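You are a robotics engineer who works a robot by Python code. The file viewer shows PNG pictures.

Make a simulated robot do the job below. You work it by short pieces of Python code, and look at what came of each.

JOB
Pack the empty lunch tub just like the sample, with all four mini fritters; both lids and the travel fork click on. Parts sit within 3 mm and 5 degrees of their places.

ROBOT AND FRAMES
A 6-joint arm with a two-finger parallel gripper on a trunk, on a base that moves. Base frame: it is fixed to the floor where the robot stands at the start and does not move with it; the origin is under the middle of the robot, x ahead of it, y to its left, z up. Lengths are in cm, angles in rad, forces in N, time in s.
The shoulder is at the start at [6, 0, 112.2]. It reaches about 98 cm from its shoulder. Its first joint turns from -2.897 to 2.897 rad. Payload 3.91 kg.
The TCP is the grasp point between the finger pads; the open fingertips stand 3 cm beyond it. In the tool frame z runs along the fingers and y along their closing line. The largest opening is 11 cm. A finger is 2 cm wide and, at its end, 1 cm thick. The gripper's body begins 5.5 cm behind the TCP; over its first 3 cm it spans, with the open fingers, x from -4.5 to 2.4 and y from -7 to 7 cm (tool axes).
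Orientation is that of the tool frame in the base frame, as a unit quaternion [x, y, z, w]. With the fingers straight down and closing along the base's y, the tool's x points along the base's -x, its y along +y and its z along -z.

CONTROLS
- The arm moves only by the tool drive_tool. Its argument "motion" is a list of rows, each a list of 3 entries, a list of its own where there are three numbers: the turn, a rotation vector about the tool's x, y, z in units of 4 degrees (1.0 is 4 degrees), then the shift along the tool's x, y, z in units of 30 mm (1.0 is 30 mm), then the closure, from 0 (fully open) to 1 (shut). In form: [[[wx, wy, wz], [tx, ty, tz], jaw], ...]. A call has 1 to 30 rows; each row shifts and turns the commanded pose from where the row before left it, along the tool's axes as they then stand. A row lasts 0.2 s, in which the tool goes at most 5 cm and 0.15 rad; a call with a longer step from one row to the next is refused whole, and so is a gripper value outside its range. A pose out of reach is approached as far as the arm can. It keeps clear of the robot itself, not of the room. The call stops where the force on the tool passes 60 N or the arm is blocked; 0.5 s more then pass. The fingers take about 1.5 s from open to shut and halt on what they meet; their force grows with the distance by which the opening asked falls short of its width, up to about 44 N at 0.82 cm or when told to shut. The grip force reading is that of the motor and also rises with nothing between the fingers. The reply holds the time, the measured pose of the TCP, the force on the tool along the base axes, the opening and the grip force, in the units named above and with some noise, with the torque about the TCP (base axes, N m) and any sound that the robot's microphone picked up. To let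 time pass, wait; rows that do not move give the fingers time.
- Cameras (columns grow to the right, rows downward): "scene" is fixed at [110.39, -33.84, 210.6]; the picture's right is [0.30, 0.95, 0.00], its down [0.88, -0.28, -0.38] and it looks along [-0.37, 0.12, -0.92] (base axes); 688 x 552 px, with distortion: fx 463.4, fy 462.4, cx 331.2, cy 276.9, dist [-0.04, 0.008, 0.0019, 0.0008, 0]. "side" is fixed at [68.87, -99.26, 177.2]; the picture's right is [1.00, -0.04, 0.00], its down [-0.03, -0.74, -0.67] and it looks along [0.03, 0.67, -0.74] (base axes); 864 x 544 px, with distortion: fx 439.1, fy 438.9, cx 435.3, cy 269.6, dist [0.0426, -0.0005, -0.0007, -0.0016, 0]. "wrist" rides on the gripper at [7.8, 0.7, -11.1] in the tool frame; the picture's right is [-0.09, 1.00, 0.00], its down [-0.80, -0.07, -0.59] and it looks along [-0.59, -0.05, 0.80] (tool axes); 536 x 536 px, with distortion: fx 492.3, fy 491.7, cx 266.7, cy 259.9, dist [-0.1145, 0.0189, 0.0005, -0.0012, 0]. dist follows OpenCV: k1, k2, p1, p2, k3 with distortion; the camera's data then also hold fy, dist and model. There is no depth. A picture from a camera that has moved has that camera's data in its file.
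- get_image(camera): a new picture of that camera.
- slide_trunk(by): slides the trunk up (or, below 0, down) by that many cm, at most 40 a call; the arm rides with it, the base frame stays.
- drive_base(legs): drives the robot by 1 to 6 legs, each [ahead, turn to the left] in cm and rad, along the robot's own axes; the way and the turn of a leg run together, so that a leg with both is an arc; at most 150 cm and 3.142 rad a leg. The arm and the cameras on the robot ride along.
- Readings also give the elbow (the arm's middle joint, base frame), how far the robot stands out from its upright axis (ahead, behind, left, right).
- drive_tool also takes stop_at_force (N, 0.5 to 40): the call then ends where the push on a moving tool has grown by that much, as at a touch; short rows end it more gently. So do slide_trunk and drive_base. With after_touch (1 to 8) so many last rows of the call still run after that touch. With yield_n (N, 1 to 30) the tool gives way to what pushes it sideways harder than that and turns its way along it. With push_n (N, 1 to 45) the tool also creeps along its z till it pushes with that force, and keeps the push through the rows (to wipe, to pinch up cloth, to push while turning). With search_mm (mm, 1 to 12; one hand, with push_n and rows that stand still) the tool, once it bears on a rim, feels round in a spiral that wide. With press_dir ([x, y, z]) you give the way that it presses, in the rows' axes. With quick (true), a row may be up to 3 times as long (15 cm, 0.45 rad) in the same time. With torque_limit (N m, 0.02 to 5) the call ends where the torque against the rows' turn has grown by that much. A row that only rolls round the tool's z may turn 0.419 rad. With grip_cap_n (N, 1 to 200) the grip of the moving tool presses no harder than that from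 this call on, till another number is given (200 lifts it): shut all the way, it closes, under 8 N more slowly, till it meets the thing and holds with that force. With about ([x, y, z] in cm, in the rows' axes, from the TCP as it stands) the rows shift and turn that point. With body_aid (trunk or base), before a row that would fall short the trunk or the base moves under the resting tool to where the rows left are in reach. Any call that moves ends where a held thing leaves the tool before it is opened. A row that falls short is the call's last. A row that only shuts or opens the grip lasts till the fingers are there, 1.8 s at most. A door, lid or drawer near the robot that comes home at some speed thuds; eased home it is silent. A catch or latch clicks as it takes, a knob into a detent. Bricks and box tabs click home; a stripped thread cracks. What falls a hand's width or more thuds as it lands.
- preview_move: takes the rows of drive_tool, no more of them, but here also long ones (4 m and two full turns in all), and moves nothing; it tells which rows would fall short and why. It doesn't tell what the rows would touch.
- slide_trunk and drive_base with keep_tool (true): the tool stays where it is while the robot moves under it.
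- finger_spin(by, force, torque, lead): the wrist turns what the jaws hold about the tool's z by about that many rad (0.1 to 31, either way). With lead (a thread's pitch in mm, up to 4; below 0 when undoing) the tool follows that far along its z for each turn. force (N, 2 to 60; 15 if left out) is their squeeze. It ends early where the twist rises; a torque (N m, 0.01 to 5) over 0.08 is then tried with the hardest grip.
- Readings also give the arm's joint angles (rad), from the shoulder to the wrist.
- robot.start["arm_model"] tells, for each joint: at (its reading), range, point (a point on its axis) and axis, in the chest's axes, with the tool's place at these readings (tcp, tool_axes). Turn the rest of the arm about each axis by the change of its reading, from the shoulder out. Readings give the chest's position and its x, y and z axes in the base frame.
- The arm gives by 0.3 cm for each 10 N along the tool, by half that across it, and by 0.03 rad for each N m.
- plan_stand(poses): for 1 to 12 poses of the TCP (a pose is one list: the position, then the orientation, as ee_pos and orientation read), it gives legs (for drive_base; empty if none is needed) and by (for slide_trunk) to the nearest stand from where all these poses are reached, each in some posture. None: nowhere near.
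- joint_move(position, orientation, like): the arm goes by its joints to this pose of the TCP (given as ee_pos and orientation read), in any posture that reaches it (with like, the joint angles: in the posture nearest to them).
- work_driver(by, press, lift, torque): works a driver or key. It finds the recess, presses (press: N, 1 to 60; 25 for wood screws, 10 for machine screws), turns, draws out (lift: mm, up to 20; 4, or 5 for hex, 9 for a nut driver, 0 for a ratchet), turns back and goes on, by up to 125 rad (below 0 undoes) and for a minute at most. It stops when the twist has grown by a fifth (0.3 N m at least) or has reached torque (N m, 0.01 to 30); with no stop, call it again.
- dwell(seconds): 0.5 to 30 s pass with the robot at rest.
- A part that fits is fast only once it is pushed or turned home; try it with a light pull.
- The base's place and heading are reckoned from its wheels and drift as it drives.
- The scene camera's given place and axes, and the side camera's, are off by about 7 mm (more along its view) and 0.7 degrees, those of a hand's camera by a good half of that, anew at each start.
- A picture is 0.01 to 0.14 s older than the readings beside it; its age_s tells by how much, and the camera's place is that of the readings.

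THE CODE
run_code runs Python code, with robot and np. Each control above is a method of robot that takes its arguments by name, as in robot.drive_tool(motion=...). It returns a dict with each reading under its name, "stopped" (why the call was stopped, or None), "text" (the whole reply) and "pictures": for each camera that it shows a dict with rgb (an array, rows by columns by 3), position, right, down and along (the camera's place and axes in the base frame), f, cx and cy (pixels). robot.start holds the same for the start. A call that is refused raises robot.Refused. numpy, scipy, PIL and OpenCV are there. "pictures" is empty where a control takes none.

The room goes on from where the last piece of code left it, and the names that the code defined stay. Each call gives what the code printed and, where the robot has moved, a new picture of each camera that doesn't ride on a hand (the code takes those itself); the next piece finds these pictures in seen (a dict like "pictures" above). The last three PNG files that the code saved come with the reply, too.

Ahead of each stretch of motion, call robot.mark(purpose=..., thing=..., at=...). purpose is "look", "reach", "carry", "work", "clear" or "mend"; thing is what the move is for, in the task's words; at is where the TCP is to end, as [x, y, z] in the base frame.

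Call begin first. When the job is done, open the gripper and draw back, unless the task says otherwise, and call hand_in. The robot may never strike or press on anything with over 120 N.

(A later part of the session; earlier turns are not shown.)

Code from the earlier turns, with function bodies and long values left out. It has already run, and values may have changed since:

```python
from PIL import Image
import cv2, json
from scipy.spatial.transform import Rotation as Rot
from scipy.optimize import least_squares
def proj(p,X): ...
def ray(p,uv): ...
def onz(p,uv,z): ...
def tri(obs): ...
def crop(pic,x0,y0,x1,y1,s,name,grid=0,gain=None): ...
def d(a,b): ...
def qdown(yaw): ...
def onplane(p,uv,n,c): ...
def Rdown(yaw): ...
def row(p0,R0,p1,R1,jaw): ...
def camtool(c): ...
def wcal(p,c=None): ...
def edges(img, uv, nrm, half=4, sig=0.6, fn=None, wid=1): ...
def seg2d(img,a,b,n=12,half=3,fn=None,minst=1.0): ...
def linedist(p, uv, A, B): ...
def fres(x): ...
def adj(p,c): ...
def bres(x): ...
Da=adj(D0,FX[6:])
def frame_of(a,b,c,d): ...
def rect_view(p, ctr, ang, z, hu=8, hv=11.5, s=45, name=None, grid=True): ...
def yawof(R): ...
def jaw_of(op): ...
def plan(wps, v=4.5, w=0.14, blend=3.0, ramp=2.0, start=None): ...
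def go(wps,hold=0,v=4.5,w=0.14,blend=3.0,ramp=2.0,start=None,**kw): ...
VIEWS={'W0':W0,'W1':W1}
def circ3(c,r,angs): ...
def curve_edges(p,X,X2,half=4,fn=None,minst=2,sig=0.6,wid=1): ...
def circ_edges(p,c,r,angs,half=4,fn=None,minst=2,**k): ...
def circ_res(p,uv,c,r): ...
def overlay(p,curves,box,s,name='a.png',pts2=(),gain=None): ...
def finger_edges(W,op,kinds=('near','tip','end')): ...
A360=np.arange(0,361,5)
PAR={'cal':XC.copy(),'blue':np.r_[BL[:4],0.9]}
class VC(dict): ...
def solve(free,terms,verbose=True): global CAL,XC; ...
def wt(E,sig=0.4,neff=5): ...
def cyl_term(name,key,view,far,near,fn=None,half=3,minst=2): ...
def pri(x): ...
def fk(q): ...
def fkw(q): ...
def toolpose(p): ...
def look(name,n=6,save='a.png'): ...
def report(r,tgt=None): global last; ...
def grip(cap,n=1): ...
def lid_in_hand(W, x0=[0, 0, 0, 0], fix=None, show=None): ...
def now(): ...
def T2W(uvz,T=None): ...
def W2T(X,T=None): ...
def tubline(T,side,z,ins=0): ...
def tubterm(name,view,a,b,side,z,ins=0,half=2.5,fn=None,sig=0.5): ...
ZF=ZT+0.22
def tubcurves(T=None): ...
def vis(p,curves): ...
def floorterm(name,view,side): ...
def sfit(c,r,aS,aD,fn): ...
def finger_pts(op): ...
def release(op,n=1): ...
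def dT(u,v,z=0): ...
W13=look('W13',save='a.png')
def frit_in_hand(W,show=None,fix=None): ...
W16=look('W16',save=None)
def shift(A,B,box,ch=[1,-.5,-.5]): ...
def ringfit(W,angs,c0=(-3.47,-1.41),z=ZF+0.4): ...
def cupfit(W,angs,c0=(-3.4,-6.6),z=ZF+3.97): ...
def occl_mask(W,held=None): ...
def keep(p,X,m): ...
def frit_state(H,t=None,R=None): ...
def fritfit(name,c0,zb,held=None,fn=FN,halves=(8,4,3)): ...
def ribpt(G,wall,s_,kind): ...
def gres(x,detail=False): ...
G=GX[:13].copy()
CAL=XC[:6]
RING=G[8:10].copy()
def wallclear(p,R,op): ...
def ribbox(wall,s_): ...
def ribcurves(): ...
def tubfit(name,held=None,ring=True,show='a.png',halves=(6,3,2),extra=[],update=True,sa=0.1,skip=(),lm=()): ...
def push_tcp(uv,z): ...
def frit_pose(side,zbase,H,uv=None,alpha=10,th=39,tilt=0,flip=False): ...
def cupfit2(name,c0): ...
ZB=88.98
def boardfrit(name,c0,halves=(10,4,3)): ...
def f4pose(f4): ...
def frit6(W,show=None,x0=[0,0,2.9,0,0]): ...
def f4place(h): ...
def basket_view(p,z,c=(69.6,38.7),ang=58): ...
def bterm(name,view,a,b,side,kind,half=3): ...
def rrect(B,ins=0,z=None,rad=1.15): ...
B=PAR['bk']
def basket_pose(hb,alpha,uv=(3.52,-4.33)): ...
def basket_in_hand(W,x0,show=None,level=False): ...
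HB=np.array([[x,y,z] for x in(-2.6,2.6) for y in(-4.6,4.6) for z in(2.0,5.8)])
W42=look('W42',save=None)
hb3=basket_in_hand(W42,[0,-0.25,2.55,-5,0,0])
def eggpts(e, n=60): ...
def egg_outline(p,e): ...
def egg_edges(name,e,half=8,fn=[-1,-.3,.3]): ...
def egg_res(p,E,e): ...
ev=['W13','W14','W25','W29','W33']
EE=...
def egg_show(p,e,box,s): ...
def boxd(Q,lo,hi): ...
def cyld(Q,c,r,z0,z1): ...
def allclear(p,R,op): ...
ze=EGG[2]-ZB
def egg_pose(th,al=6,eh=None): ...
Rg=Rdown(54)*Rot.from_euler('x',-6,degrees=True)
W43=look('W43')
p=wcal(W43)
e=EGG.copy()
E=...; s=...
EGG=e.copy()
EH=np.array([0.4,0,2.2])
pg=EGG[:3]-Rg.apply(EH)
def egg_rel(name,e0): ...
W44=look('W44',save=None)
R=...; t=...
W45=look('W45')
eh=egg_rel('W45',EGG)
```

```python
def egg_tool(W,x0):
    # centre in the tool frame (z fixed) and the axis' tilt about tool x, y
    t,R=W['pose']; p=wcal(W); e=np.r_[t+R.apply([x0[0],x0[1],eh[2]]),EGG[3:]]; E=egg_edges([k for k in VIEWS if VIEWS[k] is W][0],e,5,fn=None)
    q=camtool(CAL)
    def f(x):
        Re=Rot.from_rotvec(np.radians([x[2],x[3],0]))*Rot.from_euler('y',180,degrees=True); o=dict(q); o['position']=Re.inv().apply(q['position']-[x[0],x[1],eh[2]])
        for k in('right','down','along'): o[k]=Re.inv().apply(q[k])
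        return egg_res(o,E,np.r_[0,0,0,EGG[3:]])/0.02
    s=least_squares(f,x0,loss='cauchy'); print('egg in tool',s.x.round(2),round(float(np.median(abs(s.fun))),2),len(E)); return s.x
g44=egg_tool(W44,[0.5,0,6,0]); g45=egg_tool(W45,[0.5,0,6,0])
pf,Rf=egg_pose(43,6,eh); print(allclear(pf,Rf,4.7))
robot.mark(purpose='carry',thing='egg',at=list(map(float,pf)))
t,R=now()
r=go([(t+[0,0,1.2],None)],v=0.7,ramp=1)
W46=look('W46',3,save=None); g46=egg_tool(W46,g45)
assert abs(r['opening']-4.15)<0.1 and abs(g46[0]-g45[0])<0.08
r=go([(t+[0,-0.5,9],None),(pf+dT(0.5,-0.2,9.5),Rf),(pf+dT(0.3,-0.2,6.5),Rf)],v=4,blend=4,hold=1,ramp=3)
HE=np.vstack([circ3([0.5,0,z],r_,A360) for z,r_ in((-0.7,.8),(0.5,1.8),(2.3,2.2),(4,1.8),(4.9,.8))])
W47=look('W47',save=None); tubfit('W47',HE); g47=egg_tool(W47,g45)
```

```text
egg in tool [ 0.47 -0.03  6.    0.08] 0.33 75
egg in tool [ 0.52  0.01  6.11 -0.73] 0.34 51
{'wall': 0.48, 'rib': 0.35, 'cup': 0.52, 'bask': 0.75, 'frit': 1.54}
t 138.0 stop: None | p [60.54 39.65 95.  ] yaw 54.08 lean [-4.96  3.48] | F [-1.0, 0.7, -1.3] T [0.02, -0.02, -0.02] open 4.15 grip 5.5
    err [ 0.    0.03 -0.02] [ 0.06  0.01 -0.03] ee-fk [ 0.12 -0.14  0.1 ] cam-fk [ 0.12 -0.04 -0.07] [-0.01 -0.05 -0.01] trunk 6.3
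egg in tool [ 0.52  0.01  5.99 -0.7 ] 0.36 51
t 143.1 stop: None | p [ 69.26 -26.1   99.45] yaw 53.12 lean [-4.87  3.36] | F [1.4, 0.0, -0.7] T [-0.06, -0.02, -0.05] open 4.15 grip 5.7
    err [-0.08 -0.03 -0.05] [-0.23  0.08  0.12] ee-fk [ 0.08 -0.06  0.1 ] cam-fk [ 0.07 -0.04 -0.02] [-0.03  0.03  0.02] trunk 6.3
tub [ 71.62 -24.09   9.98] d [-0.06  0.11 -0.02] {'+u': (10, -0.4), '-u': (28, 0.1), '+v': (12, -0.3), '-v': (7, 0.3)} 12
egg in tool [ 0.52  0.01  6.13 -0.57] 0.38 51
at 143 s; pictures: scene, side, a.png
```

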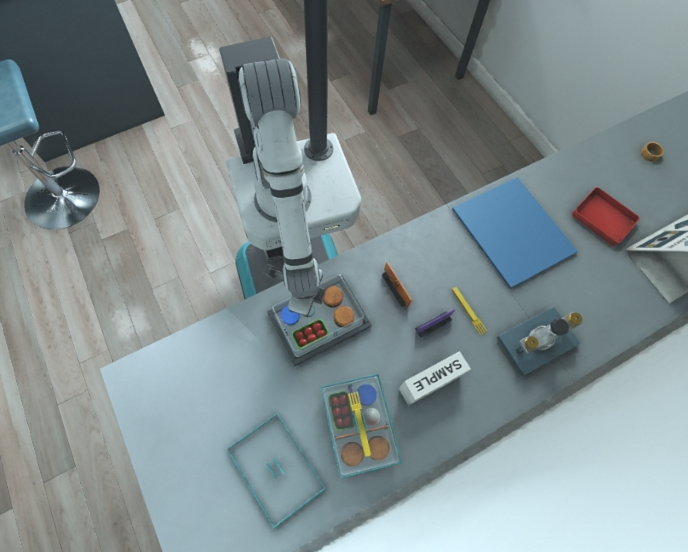

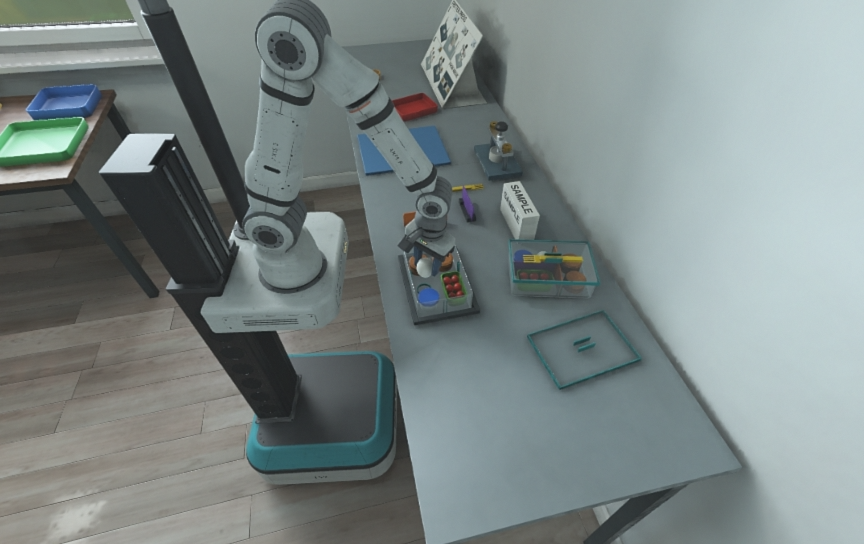

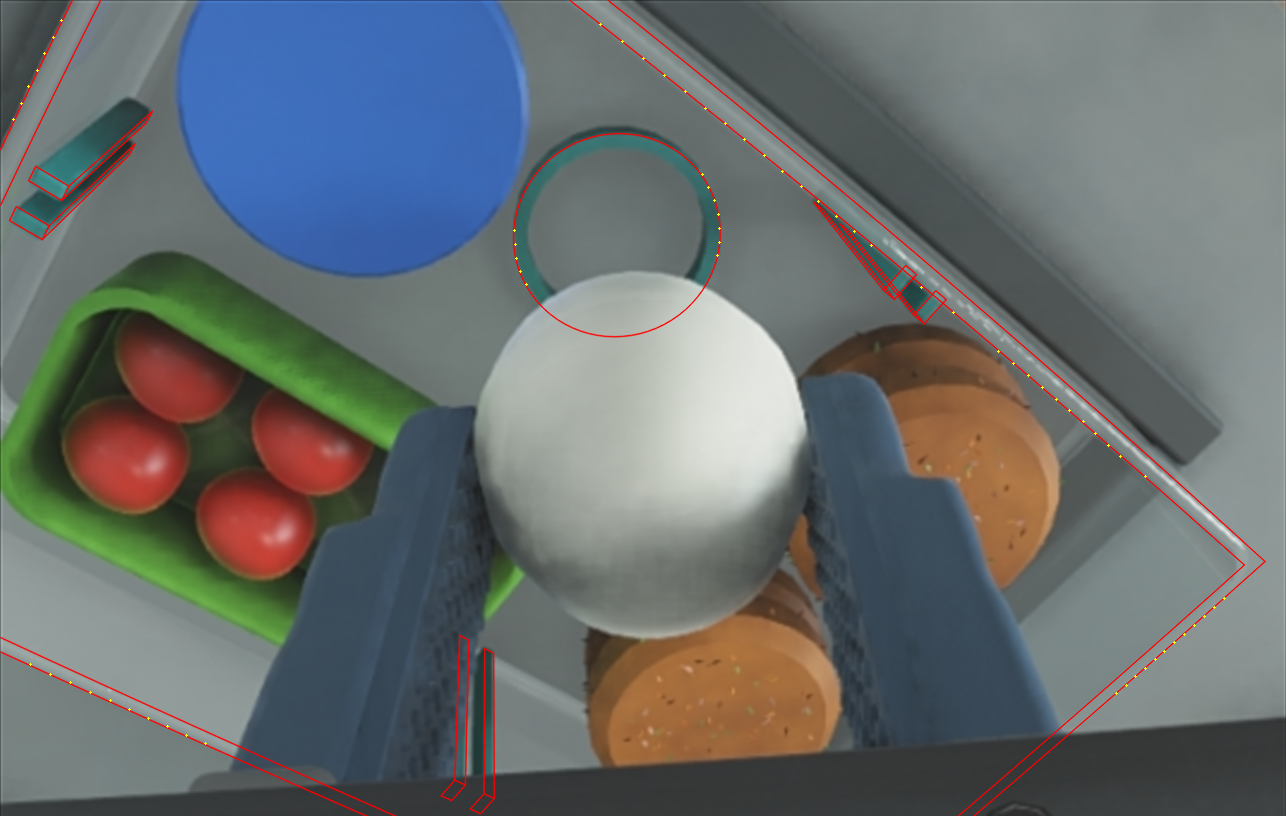

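```python
pf,Rf=egg_pose(43,6,eh)
r=go([(pf+dT(0.06,-0.03,1.0),Rf)],v=1.6,ramp=1.5)
W48=look('W48',3,save=None); tubfit('W48',HE,show=None); pf,Rf=egg_pose(43,6,eh)
r=go([(pf+[0,0,0.25],Rf),(pf+[0,0,-0.15],Rf)],v=0.2,ramp=0,blend=0,stop_at_force=2)
W49=look('W49',save=None); tubfit('W49',HE); t,R=now(); print(W2T(t+R.apply(eh))-[*RING,ZF+ze],allclear(t,R,4.7)); egg_tool(W49,g45)
```

```text
t 144.7 stop: None | p [ 69.09 -25.71  94.05] yaw 52.53 lean [-4.6   3.89] | F [0.0, 0.2, -0.9] T [-0.03, 0.01, 0.0] open 4.15 grip 5.2
    err [0.08 0.13 0.06] [ 0.25 -0.15 -0.45] ee-fk [ 0.17 -0.02 -0.09] cam-fk [-0.05  0.02  0.  ] [0.05 0.11 0.04] trunk 6.3
tub [ 71.65 -24.08   9.98] d [ 0.03  0.01 -0.  ] {'-u': (35, 0.4)} 0
t 146.8 stop: stopped in row 7: the force on the tool changed by as much as was asked; the commanded pose now lies on the row's line, as far along as the tool got | p [ 69.01 -25.87  93.03] yaw 53.09 lean [-4.65  3.81] | F [0.0, 0.0, 0.7] T [-0.04, 0.01, 0.02] open 4.15 grip 5.7
    err [ 0.03 -0.06  0.19] [ 0.21 -0.14  0.12] ee-fk [ 0.14 -0.12  0.01] cam-fk [0.01 0.04 0.03] [-0.01  0.06  0.08] trunk 6.3
   >> stopped in row 7: the force on the tool changed by as much as was asked; the commanded pose now lies on the row's line, as far along as the tool got
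tub [ 71.66 -24.08   9.96] d [ 0.01  0.   -0.01] {'-u': (32, 0.1)} 0
[ 0.01314512 -0.05445549  0.03286458] {'wall': 0.48, 'rib': 0.38, 'cup': 0.5, 'bask': 0.76, 'frit': 1.59}
egg in tool [ 0.52 -0.    6.15 -0.42] 0.4 51
at 147 s; pictures: scene, side, a.png
```

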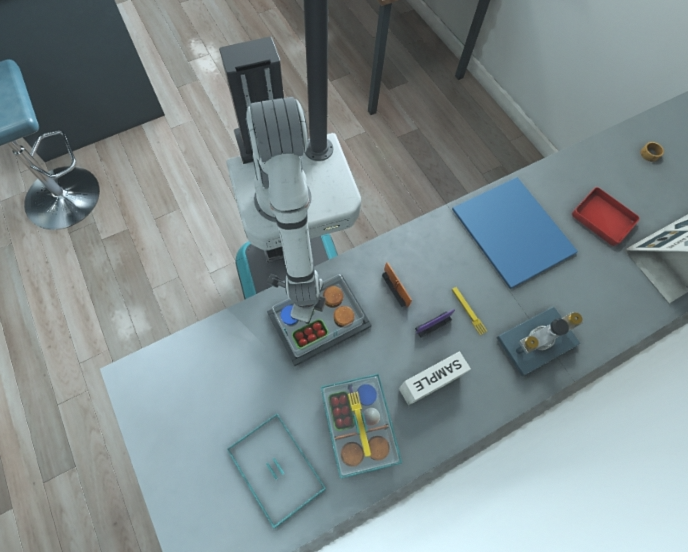

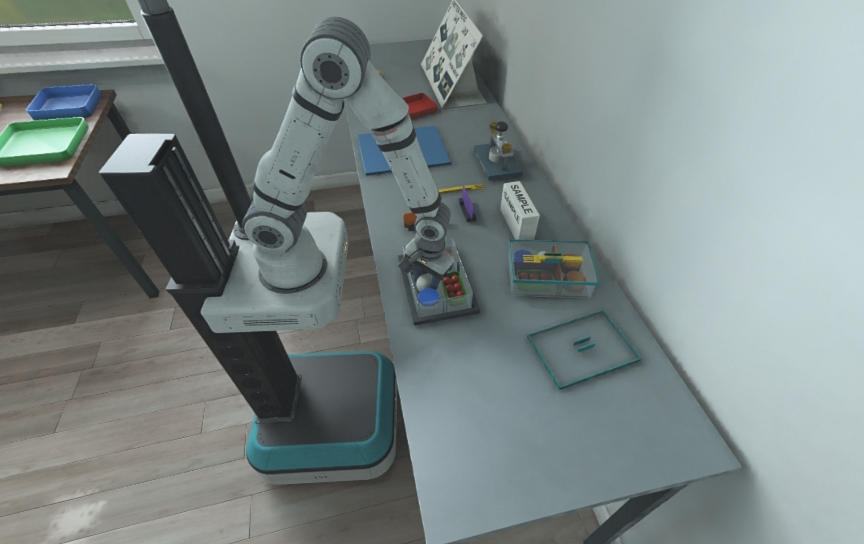

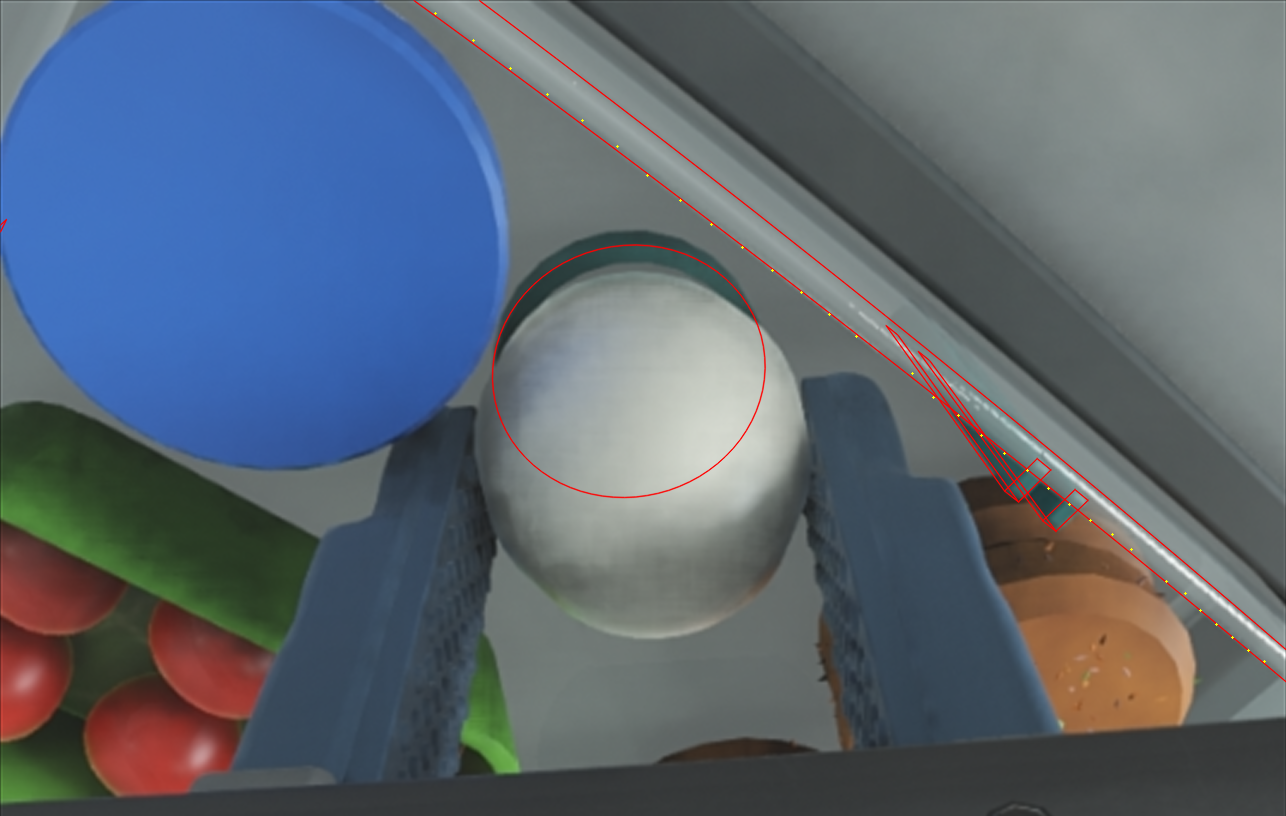

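```python
robot.mark(purpose='clear',thing='egg',at=list(map(float,t+[0,0,8])))
r=release(4.75)
W50=look('W50',save=None); g50=egg_tool(W50,g45)
assert r['grasp_force']<1.5 and abs(g50[0]-0.52)<0.15
t,R=now(); zt_=R.apply([0,0,1])
robot.mark(purpose='reach',thing='orange divider',at=[69.65,-0.2,95.2])
r=go([(t-zt_*5,None,4.75),(t-zt_*9.5+[0,2,0],None,4.75),([67.5,-2.5,104],Rdown(32),4.75)],v=3.5,blend=2.5,hold=1,ramp=3,grip_cap_n=30)
W51=look('W51')
```

```text
t 147.6 stop: None | p [ 69.01 -25.83  92.97] yaw 53.12 lean [-4.78  3.55] | F [-0.4, -0.4, -0.1] T [0.0, -0.02, -0.01] open 4.78 grip 0.1
     ee-fk [ 0.16 -0.15  0.04] cam-fk [ 0.08 -0.   -0.13] [-0.06 -0.   -0.05] trunk 6.3
   >> mean force: [-0.04, 0.08, 0.21]
egg in tool [0.5  0.03 6.61 0.18] 0.45 61
t 150.6 stop: None | p [ 67.41  -2.64 104.05] yaw 32.27 lean [0.13 0.07] | F [0.8, 0.8, -0.4] T [0.01, 0.0, 0.0] open 4.78 grip 0.1
    err [-0.09 -0.14  0.05] [ 0.07 -0.13  0.27] ee-fk [ 0.11 -0.07 -0.06] cam-fk [ 0.03  0.02 -0.15] [ 0.01  0.07 -0.08] trunk 6.3
at 151 s; pictures: scene, side, a.png
```

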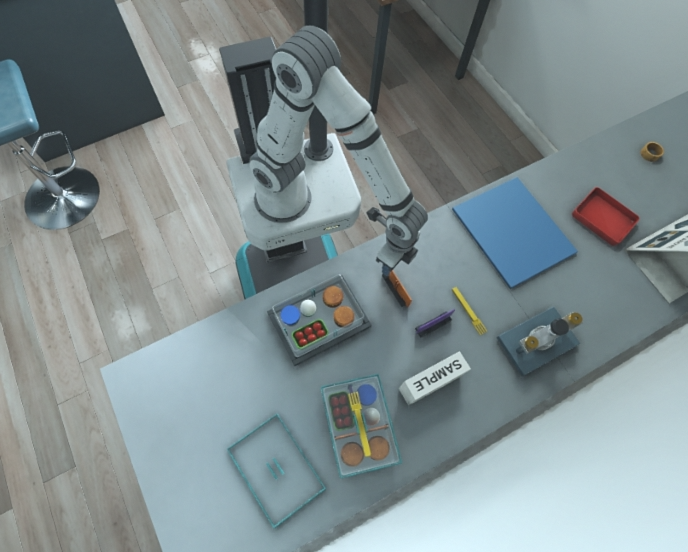

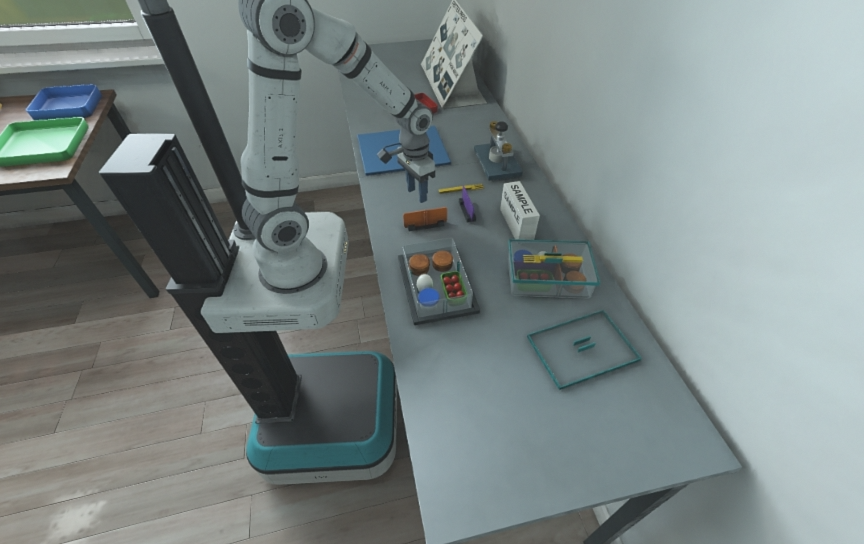

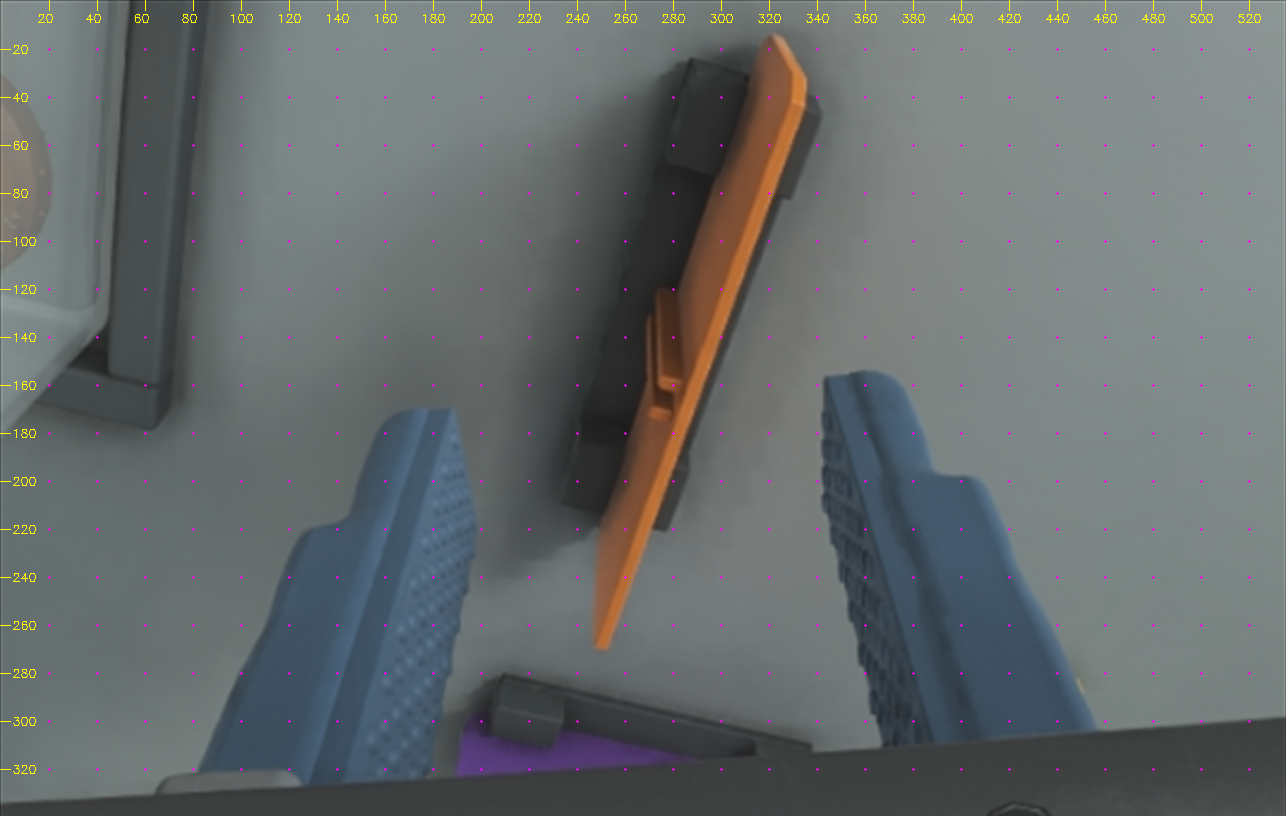

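```python
p=wcal(W51); ends=onz(p,[(332.5,42),(250.5,270)],93.8); c=ends.mean(0); ang=np.degrees(np.arctan2(*(ends[1]-ends[0])[1::-1])); print(ends,c,ang)
nrm=np.array([np.sin(np.radians(ang)),-np.cos(np.radians(ang)),0])
r=go([(np.r_[c[:2],98.3]+nrm*0.25,Rdown(ang),3.2)],v=2.2,ramp=1.5,hold=1)
W52=look('W52')
Image.fromarray(np.hstack([crop(W51,295,0,350,75,8,None,5),crop(W51,255,110,310,185,8,None,5),crop(W51,230,205,285,280,8,None,5)])).save('b.png')
crop(W16,440,215,536,310,8,'c.png',10);
```

```text
[[63.4670118  -1.61116984 93.8       ]
 [75.84871547  0.60894379 93.8       ]] [69.65786363 -0.50111302 93.8       ] 10.165453135917323
t 152.0 stop: None | p [69.76 -0.65 98.27] yaw 9.97 lean [-0.17 -0.2 ] | F [0.3, -0.4, -1.3] T [0.0, -0.01, -0.01] open 3.17 grip 0.0
    err [ 0.06  0.1  -0.03] [-0.2   0.17 -0.2 ] ee-fk [ 0.01 -0.06  0.02] cam-fk [ 0.05 -0.02  0.02] [0.07 0.14 0.04] trunk 6.3
at 152 s; pictures: scene, side, a.png, b.png, c.png
```

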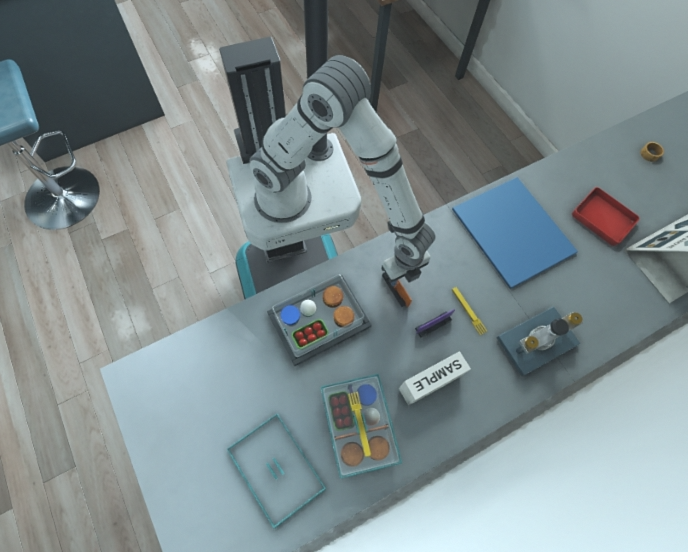

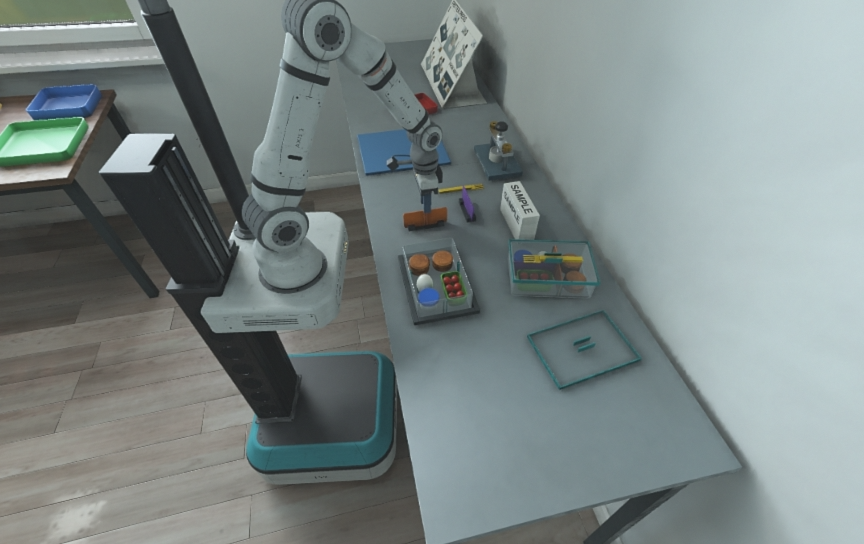

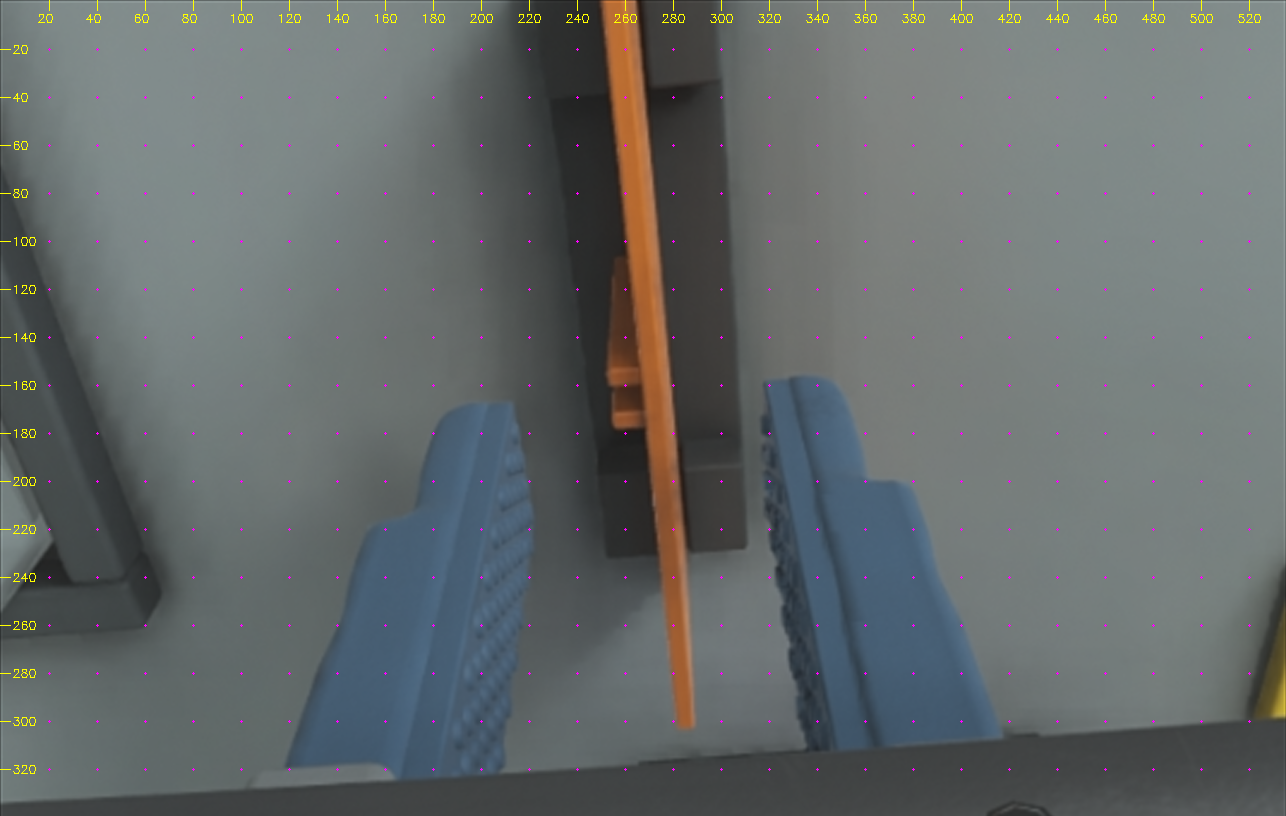

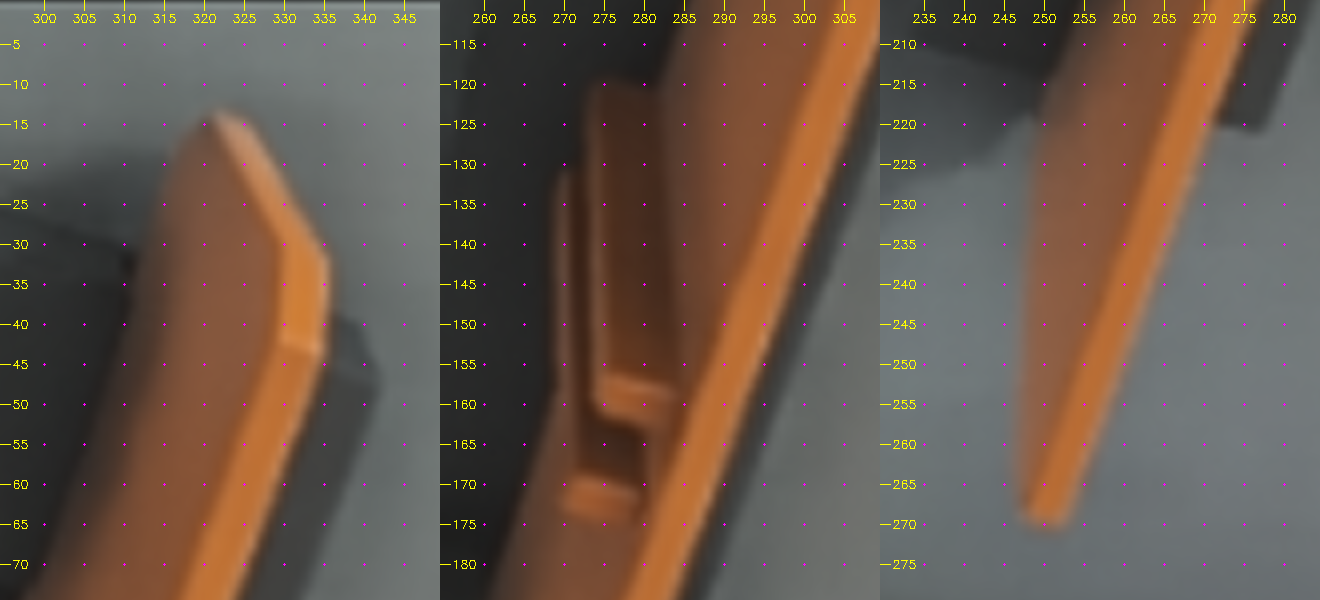

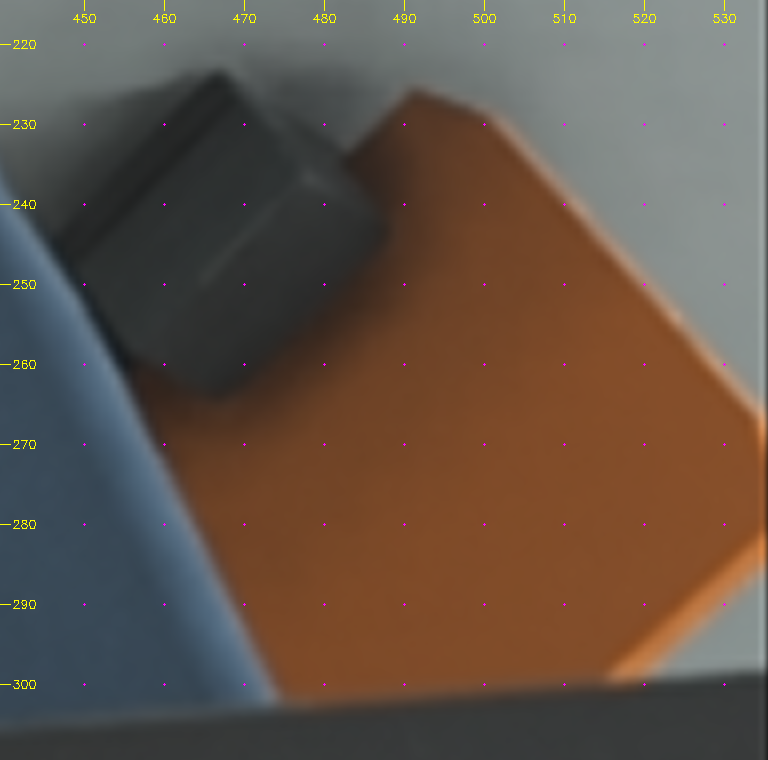

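```python
def dv(x,P): return np.r_[x[:2],x[2]]+Rot.from_euler('ZX',[x[3],x[4]],degrees=True).apply(P)
def dpts(x):
    L,h,ch,th,rz=x[5:10]
    return {'tn':[-L+ch,0,0],'sn':[-L,0,-ch],'bn':[-L,0,-h+ch],'sf':[L,0,-ch],'r1':[-.35,-th/2-.25,-rz],'r2':[.35,-th/2-.25,-rz],'b0':[-L+ch,-th/2,-h],'b1':[-L,-th/2,-h+ch]}
OL=[('W51','tn',(332.2,42.6),.6),('W51','sn',(332.7,30.8),.6),('W51','bn',(323.3,13.8),.7),('W51','sf',(250,270.3),.7),('W51','r1',(278.7,159.3),.6),('W51','r2',(274.3,172.3),.6),
('W52','r1',(259,156),.8),('W52','r2',(261,174.7),.8),('W52','sf',(285,302.8),.7),('W16','b0',(491.5,225.3),1.5),('W16','b1',(500.5,229),1.5)]
e_r51=seg2d(W51['rgb'],(331,53),(255.5,262),20,3,fn=None); e_l52=seg2d(W52['rgb'],(251,8),(280,295),24,3); e_l52=e_l52[(e_l52[:,1]<100)|(e_l52[:,1]>185)]; e_r52=seg2d(W52['rgb'],(265.5,8),(288,295),24,3); e_t16=seg2d(W16['rgb'],(523,296.5),(533,287),4,3)
def f(x):
    P=dpts(x); V=VC(CAL); th=x[8]
    return np.concatenate([(proj(V[v],dv(x,P[k]))[0]-uv)/sg for v,k,uv,sg in OL]+[linedist(V['W51'],e_r51,*dv(x,[[-6,th/2,0],[6,th/2,0]]))*.7,linedist(V['W52'],e_r52,*dv(x,[[-6,th/2,-x[6]],[6,th/2,-x[6]]]))*.3,linedist(V['W52'],e_l52,*dv(x,[[-6,-th/2,0],[6,-th/2,0]]))*.7,linedist(V['W16'],e_t16,*dv(x,[[-6,th/2,0],[6,th/2,0]]))*.4,[(th-.28)/.03,x[4]/2]])
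s=least_squares(f,[69.66,-0.5,93.8,10.2,0,6.65,5.4,0.4,0.28,0.4],loss='soft_l1'); OD=s.x.copy(); print(OD.round(2),np.sqrt(np.diag(np.linalg.inv(s.jac.T@s.jac))).round(2),s.fun[:22].round(1))
def dcurve(x,y):
    L,h,ch=x[5:8]; P=np.array([[-L+ch,y,0],[L-ch,y,0],[L,y,-ch],[L,y,-h+ch],[L-ch,y,-h],[-L+ch,y,-h],[-L,y,-h+ch],[-L,y,-ch],[-L+ch,y,0]]); return dv(x,np.vstack([np.linspace(P[i],P[i+1],15) for i in range(8)]))
Image.fromarray(np.hstack([overlay(wcal(W),vis(wcal(W),[dcurve(OD,-OD[8]/2),dcurve(OD,OD[8]/2)]),bx,3.5,None) for W,bx in((W51,(225,0,350,310)),(W52,(225,0,325,310)),(W16,(436,0,536,310)))])).save('a.png')
```

```text
[69.7  -0.52 93.73 10.08 -0.13  6.68  5.14  0.4   0.32  0.29] [0.04 0.02 0.08 0.12 0.36 0.04 0.14 0.03 0.02 0.06] [-1.1 -0.   1.8  0.7  0.2 -0.9 -2.8  0.2  0.6  1.1  0.7  0.2  0.6 -0.2  0.6 -1.3  0.6 -0.3  0.3  3.  -0.6 -0.3]
at 152 s; pictures: a.png
```

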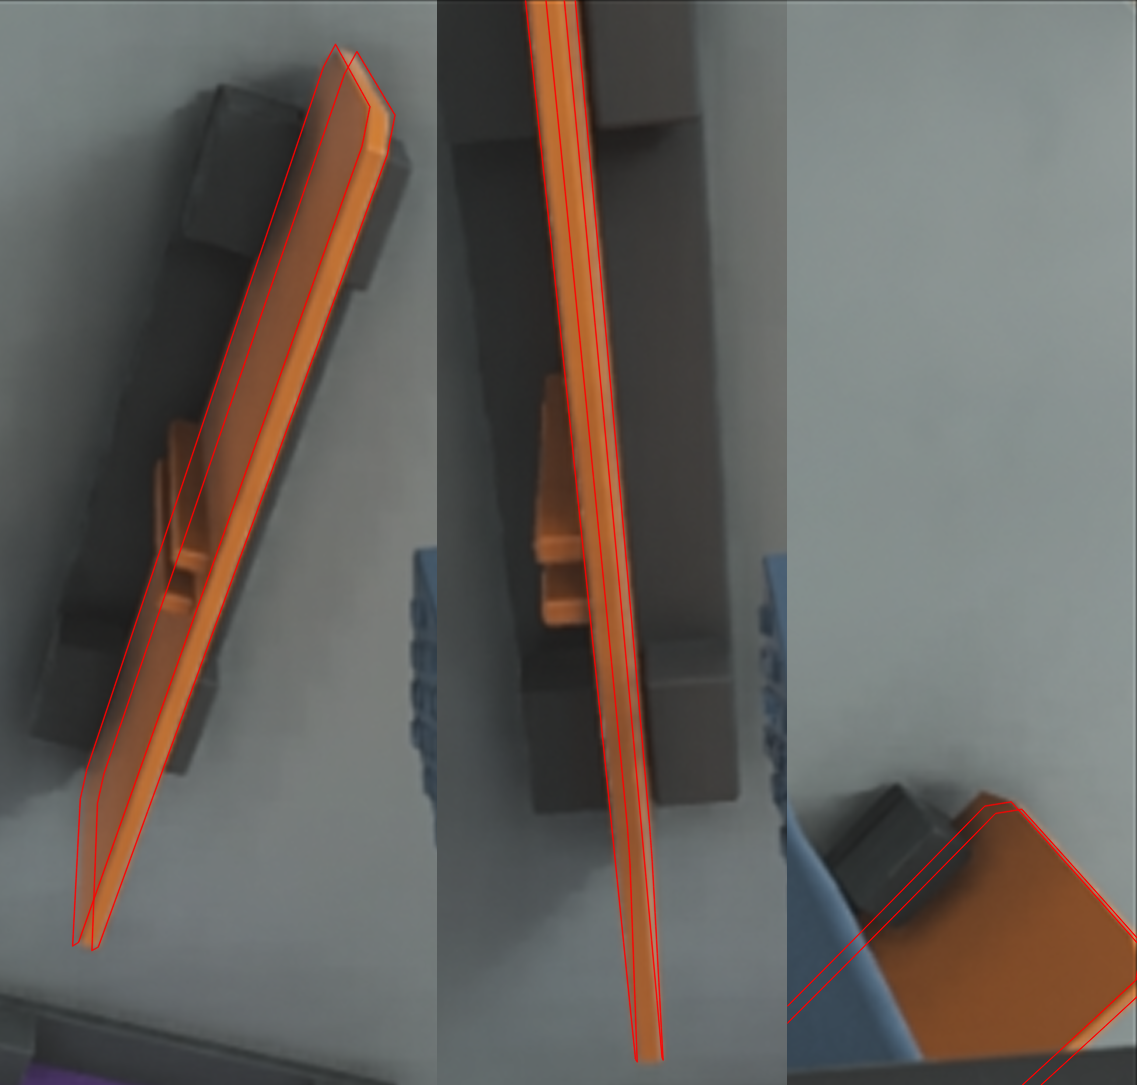

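```python
OD[6]=5.3
pg=dv(OD,[0,-0.25,1.7])
r=go([(pg,Rdown(OD[3]),2.6)],v=1.2,ramp=1)
r=grip(30)
W53=look('W53',save='b.png')
t,R=now(); hd=R.inv().apply(OD[:3]-t); print('top centre in tool',hd.round(2))
assert 0.6<r['opening']<1.0
robot.mark(purpose='carry',thing='orange divider',at=list(map(float,T2W([0,1.57,ZF+5.3+1.7]))))
r=go([(t+[0,0,2.0],None)],v=0.5,ramp=0.5,stop_at_force=5)
W54=look('W54')
```

```text
t 153.2 stop: None | p [69.74 -0.82 95.41] yaw 10.05 lean [-0.07  0.26] | F [-0.4, -0.4, -0.3] T [-0.01, 0.0, -0.02] open 2.58 grip 0.1
    err [-0.   -0.05 -0.02] [ 0.26  0.07 -0.02] ee-fk [-0.01 -0.02  0.04] cam-fk [ 0.03 -0.01 -0.05] [-0.05  0.11 -0.12] trunk 6.3
t 154.3 stop: None | p [69.71 -0.84 95.41] yaw 9.94 lean [-0.17  0.2 ] | F [0.2, 0.6, -0.2] T [0.0, 0.01, -0.01] open 0.7 grip 33.4
     ee-fk [ 0.03 -0.01  0.09] cam-fk [ 0.04  0.04 -0.06] [0.05 0.08 0.05] trunk 6.3
   >> mean force: [-0.36, 0.04, 0.36]
top centre in tool [-0.05  0.31  1.68]
t 155.7 stop: None | p [69.78 -0.83 97.41] yaw 9.90 lean [-0.18  0.22] | F [-0.1, -1.3, -0.5] T [-0.01, 0.0, 0.01] open 0.7 grip 33.1
    err [ 0.07  0.01 -0.01] [ 0.02  0.01 -0.04] ee-fk [0.13 0.02 0.02] cam-fk [0.03 0.05 0.1 ] [0.04 0.02 0.04] trunk 6.3
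at 156 s; pictures: scene, side, b.png, a.png
```

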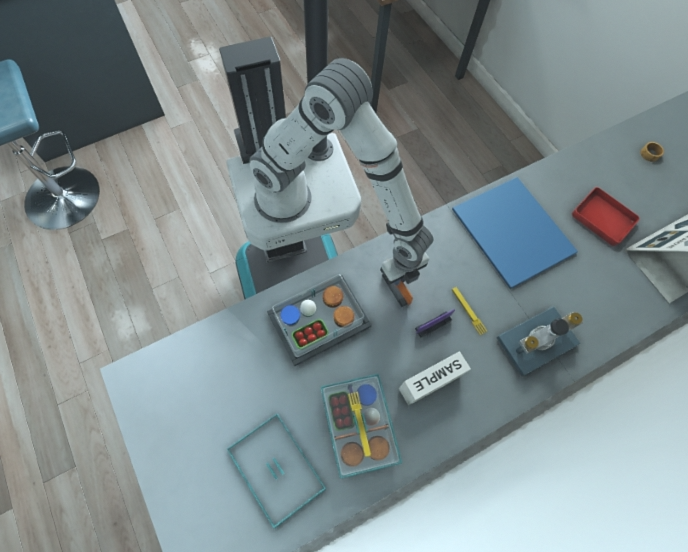

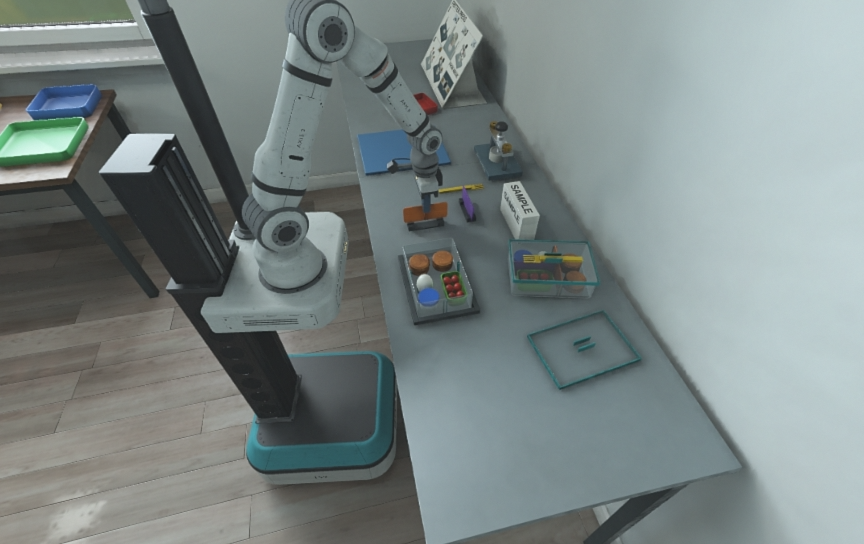

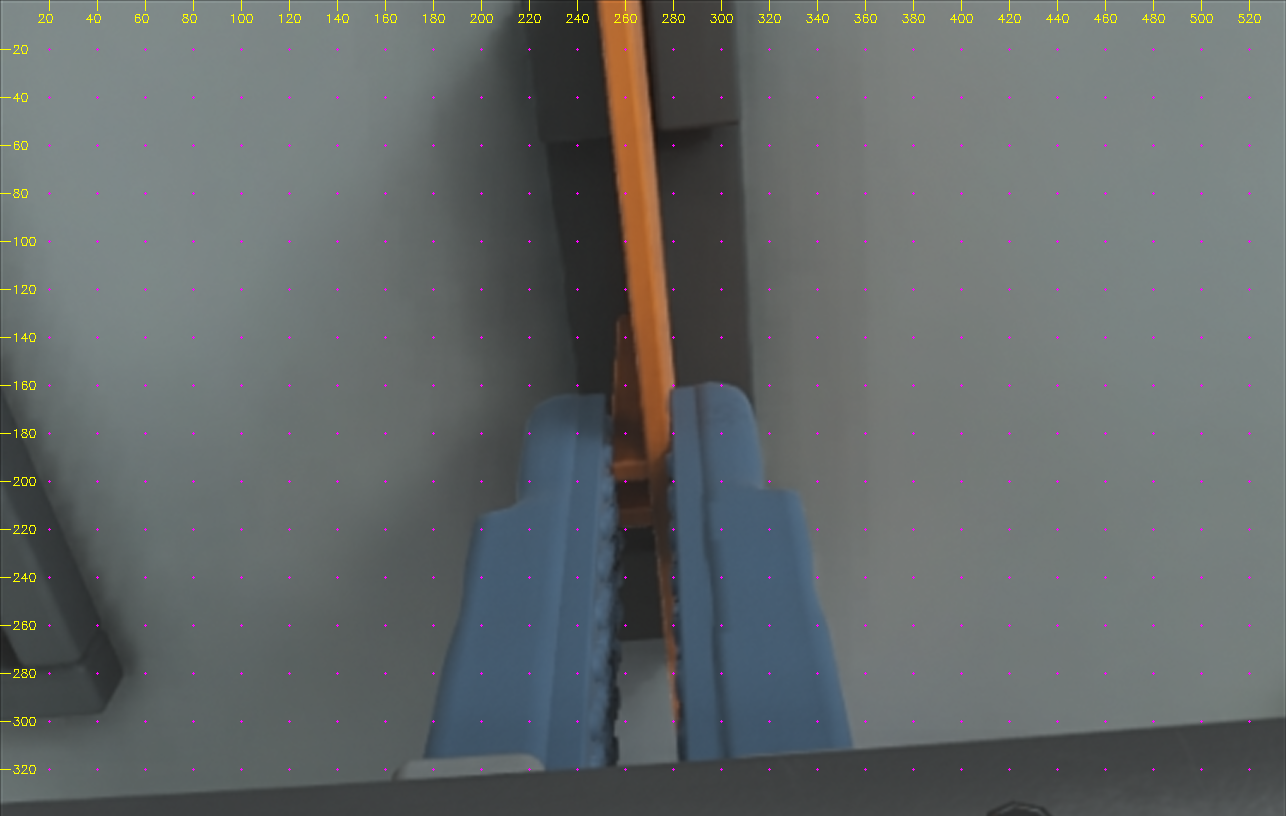

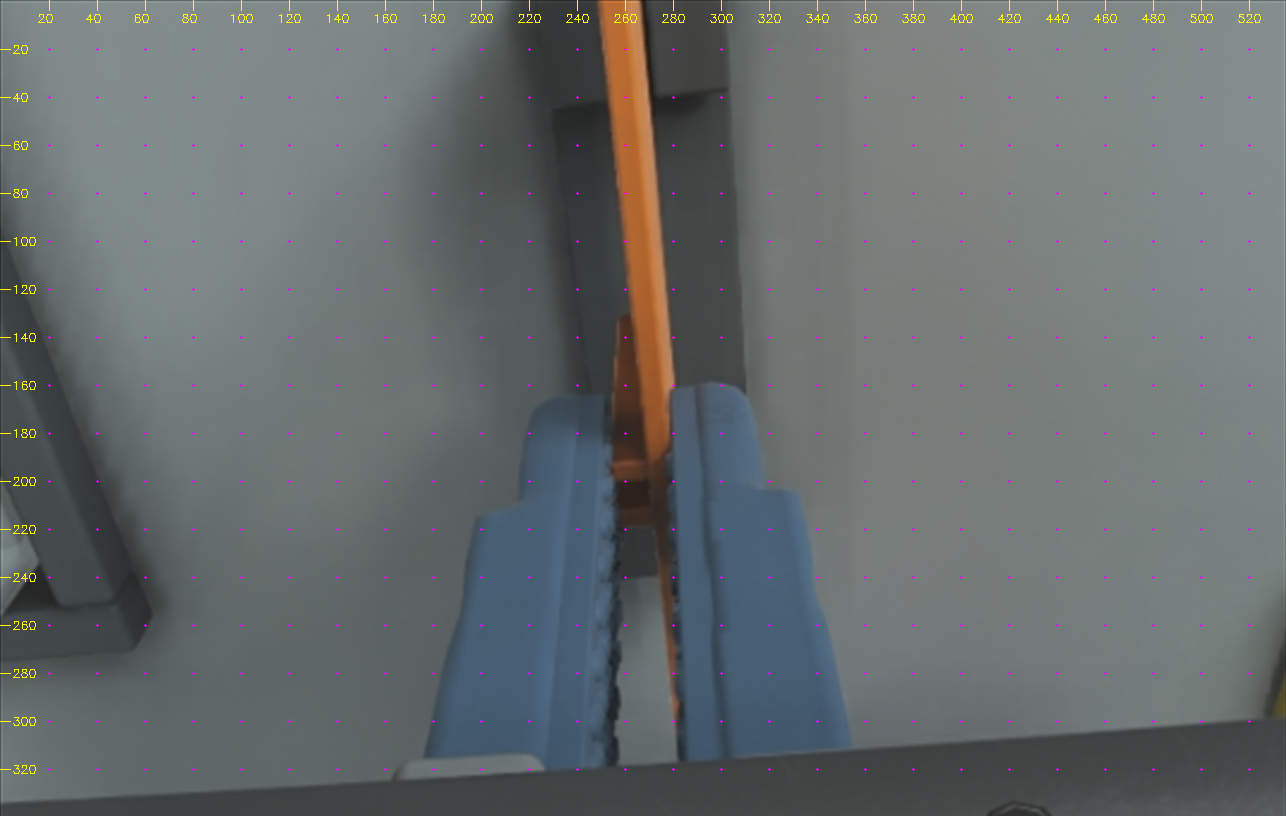

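```python
def div_in_hand(W,x0,th,h,ribs=None,far=None):
    q=camtool(CAL); q['rgb']=W['rgb']; x=np.array(x0,float)   # top centre xyz, rot about x,y,z (deg)
    tf=lambda x,P:x[:3]+Rot.from_rotvec(np.radians(x[3:6])).apply(P)
    L=[([5.6,-th/2,0],[3.0,-th/2,0]),([5.0,th/2,h],[0.2,th/2,h])]+([far] if far else [])
    for h_ in(4,2.5):
        Es=[]
        for A_,B_ in L:
            X=tf(x,np.linspace(A_,B_,16)); Es.append(curve_edges(q,X,X+(X[-1]-X[0])*.01,h_,minst=2))
        def f(x):
            R=[linedist(q,E,*tf(x,l)) for E,l in zip(Es,L) if len(E)]+[[(x[2]-x0[2])/.02,(x[3]-x0[3])/.25,(x[4]-x0[4])/.05,(x[5]-x0[5])/.5,(x[0]-x0[0])/.05]]
            if ribs: R+=[(proj(q,tf(x,P))[0]-uv)/.8 for P,uv in ribs]
            return np.concatenate(R)
        s=least_squares(f,x,loss='soft_l1'); x=s.x
    print('divider in hand',x.round(2),round(np.std(s.fun),2),[len(E) for E in Es]); return x
hd6=div_in_hand(W54,[-0.05,0.25,1.68,0,0,0],0.3,5.3,[([.35,-.4,.29],(262,195.3)),([-.35,-.4,.29],(264,215.5))],([-2.2,-.15,0],[-3.7,-.15,0]))
def div_pose(hd,uv,psi,zbot,h):
    Rb=Rdown(PAR['tub'][2]+psi); R=Rb*Rot.from_rotvec(np.radians(hd[3:6])).inv(); return T2W([uv[0],uv[1],zbot+h])-R.apply(hd[:3]),R
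def div_state(hd,L,h):
    t,R=now(); return W2T(t+R.apply(hd[:3]+Rot.from_rotvec(np.radians(hd[3:6])).apply([[L,0,h],[-L,0,h],[0,0,0]]))).round(2)
pf,Rf=div_pose(hd6,(0,G[4]),0,94.9,5.3)
t,R=now()
r=go([(t+[0,0,6.0],None),(pf+[0,0,1.5],Rf),(pf,Rf)],v=3,blend=2.5,ramp=2.5,hold=1)
HD=np.array([[x,y,z] for x in(-6.7,6.7) for y in(-.4,.45) for z in(1.6,7.1)])
W55=look('W55',save=None); tubfit('W55',HD,ring=False,sa=0.5); print(div_state(hd6,6.68,5.3))
```

```text
divider in hand [-0.    0.25  1.68 -0.46  0.   -0.28] 0.53 [16, 16, 16]
t 158.8 stop: None | p [ 71.42 -22.48 101.87] yaw 9.97 lean [ 0.16 -0.23] | F [0.5, 0.6, -1.2] T [0.01, 0.0, 0.0] open 0.7 grip 32.9
    err [ 0.03  0.05 -0.02] [ 0.22 -0.08  0.29] ee-fk [ 0.16 -0.13  0.05] cam-fk [0.02 0.05 0.11] [-0.02 -0.01 -0.03] trunk 6.3
tub [ 71.65 -24.21  10.09] d [-0.01 -0.13  0.13] {'+u': (25, 0.0), '+v': (42, 0.1), '-v': (18, -0.5)} 0
[[ -6.59   1.98  94.87]
 [  6.77   2.02  94.9 ]
 [  0.08   1.99 100.18]]
at 159 s; pictures: scene, side, a.png
```

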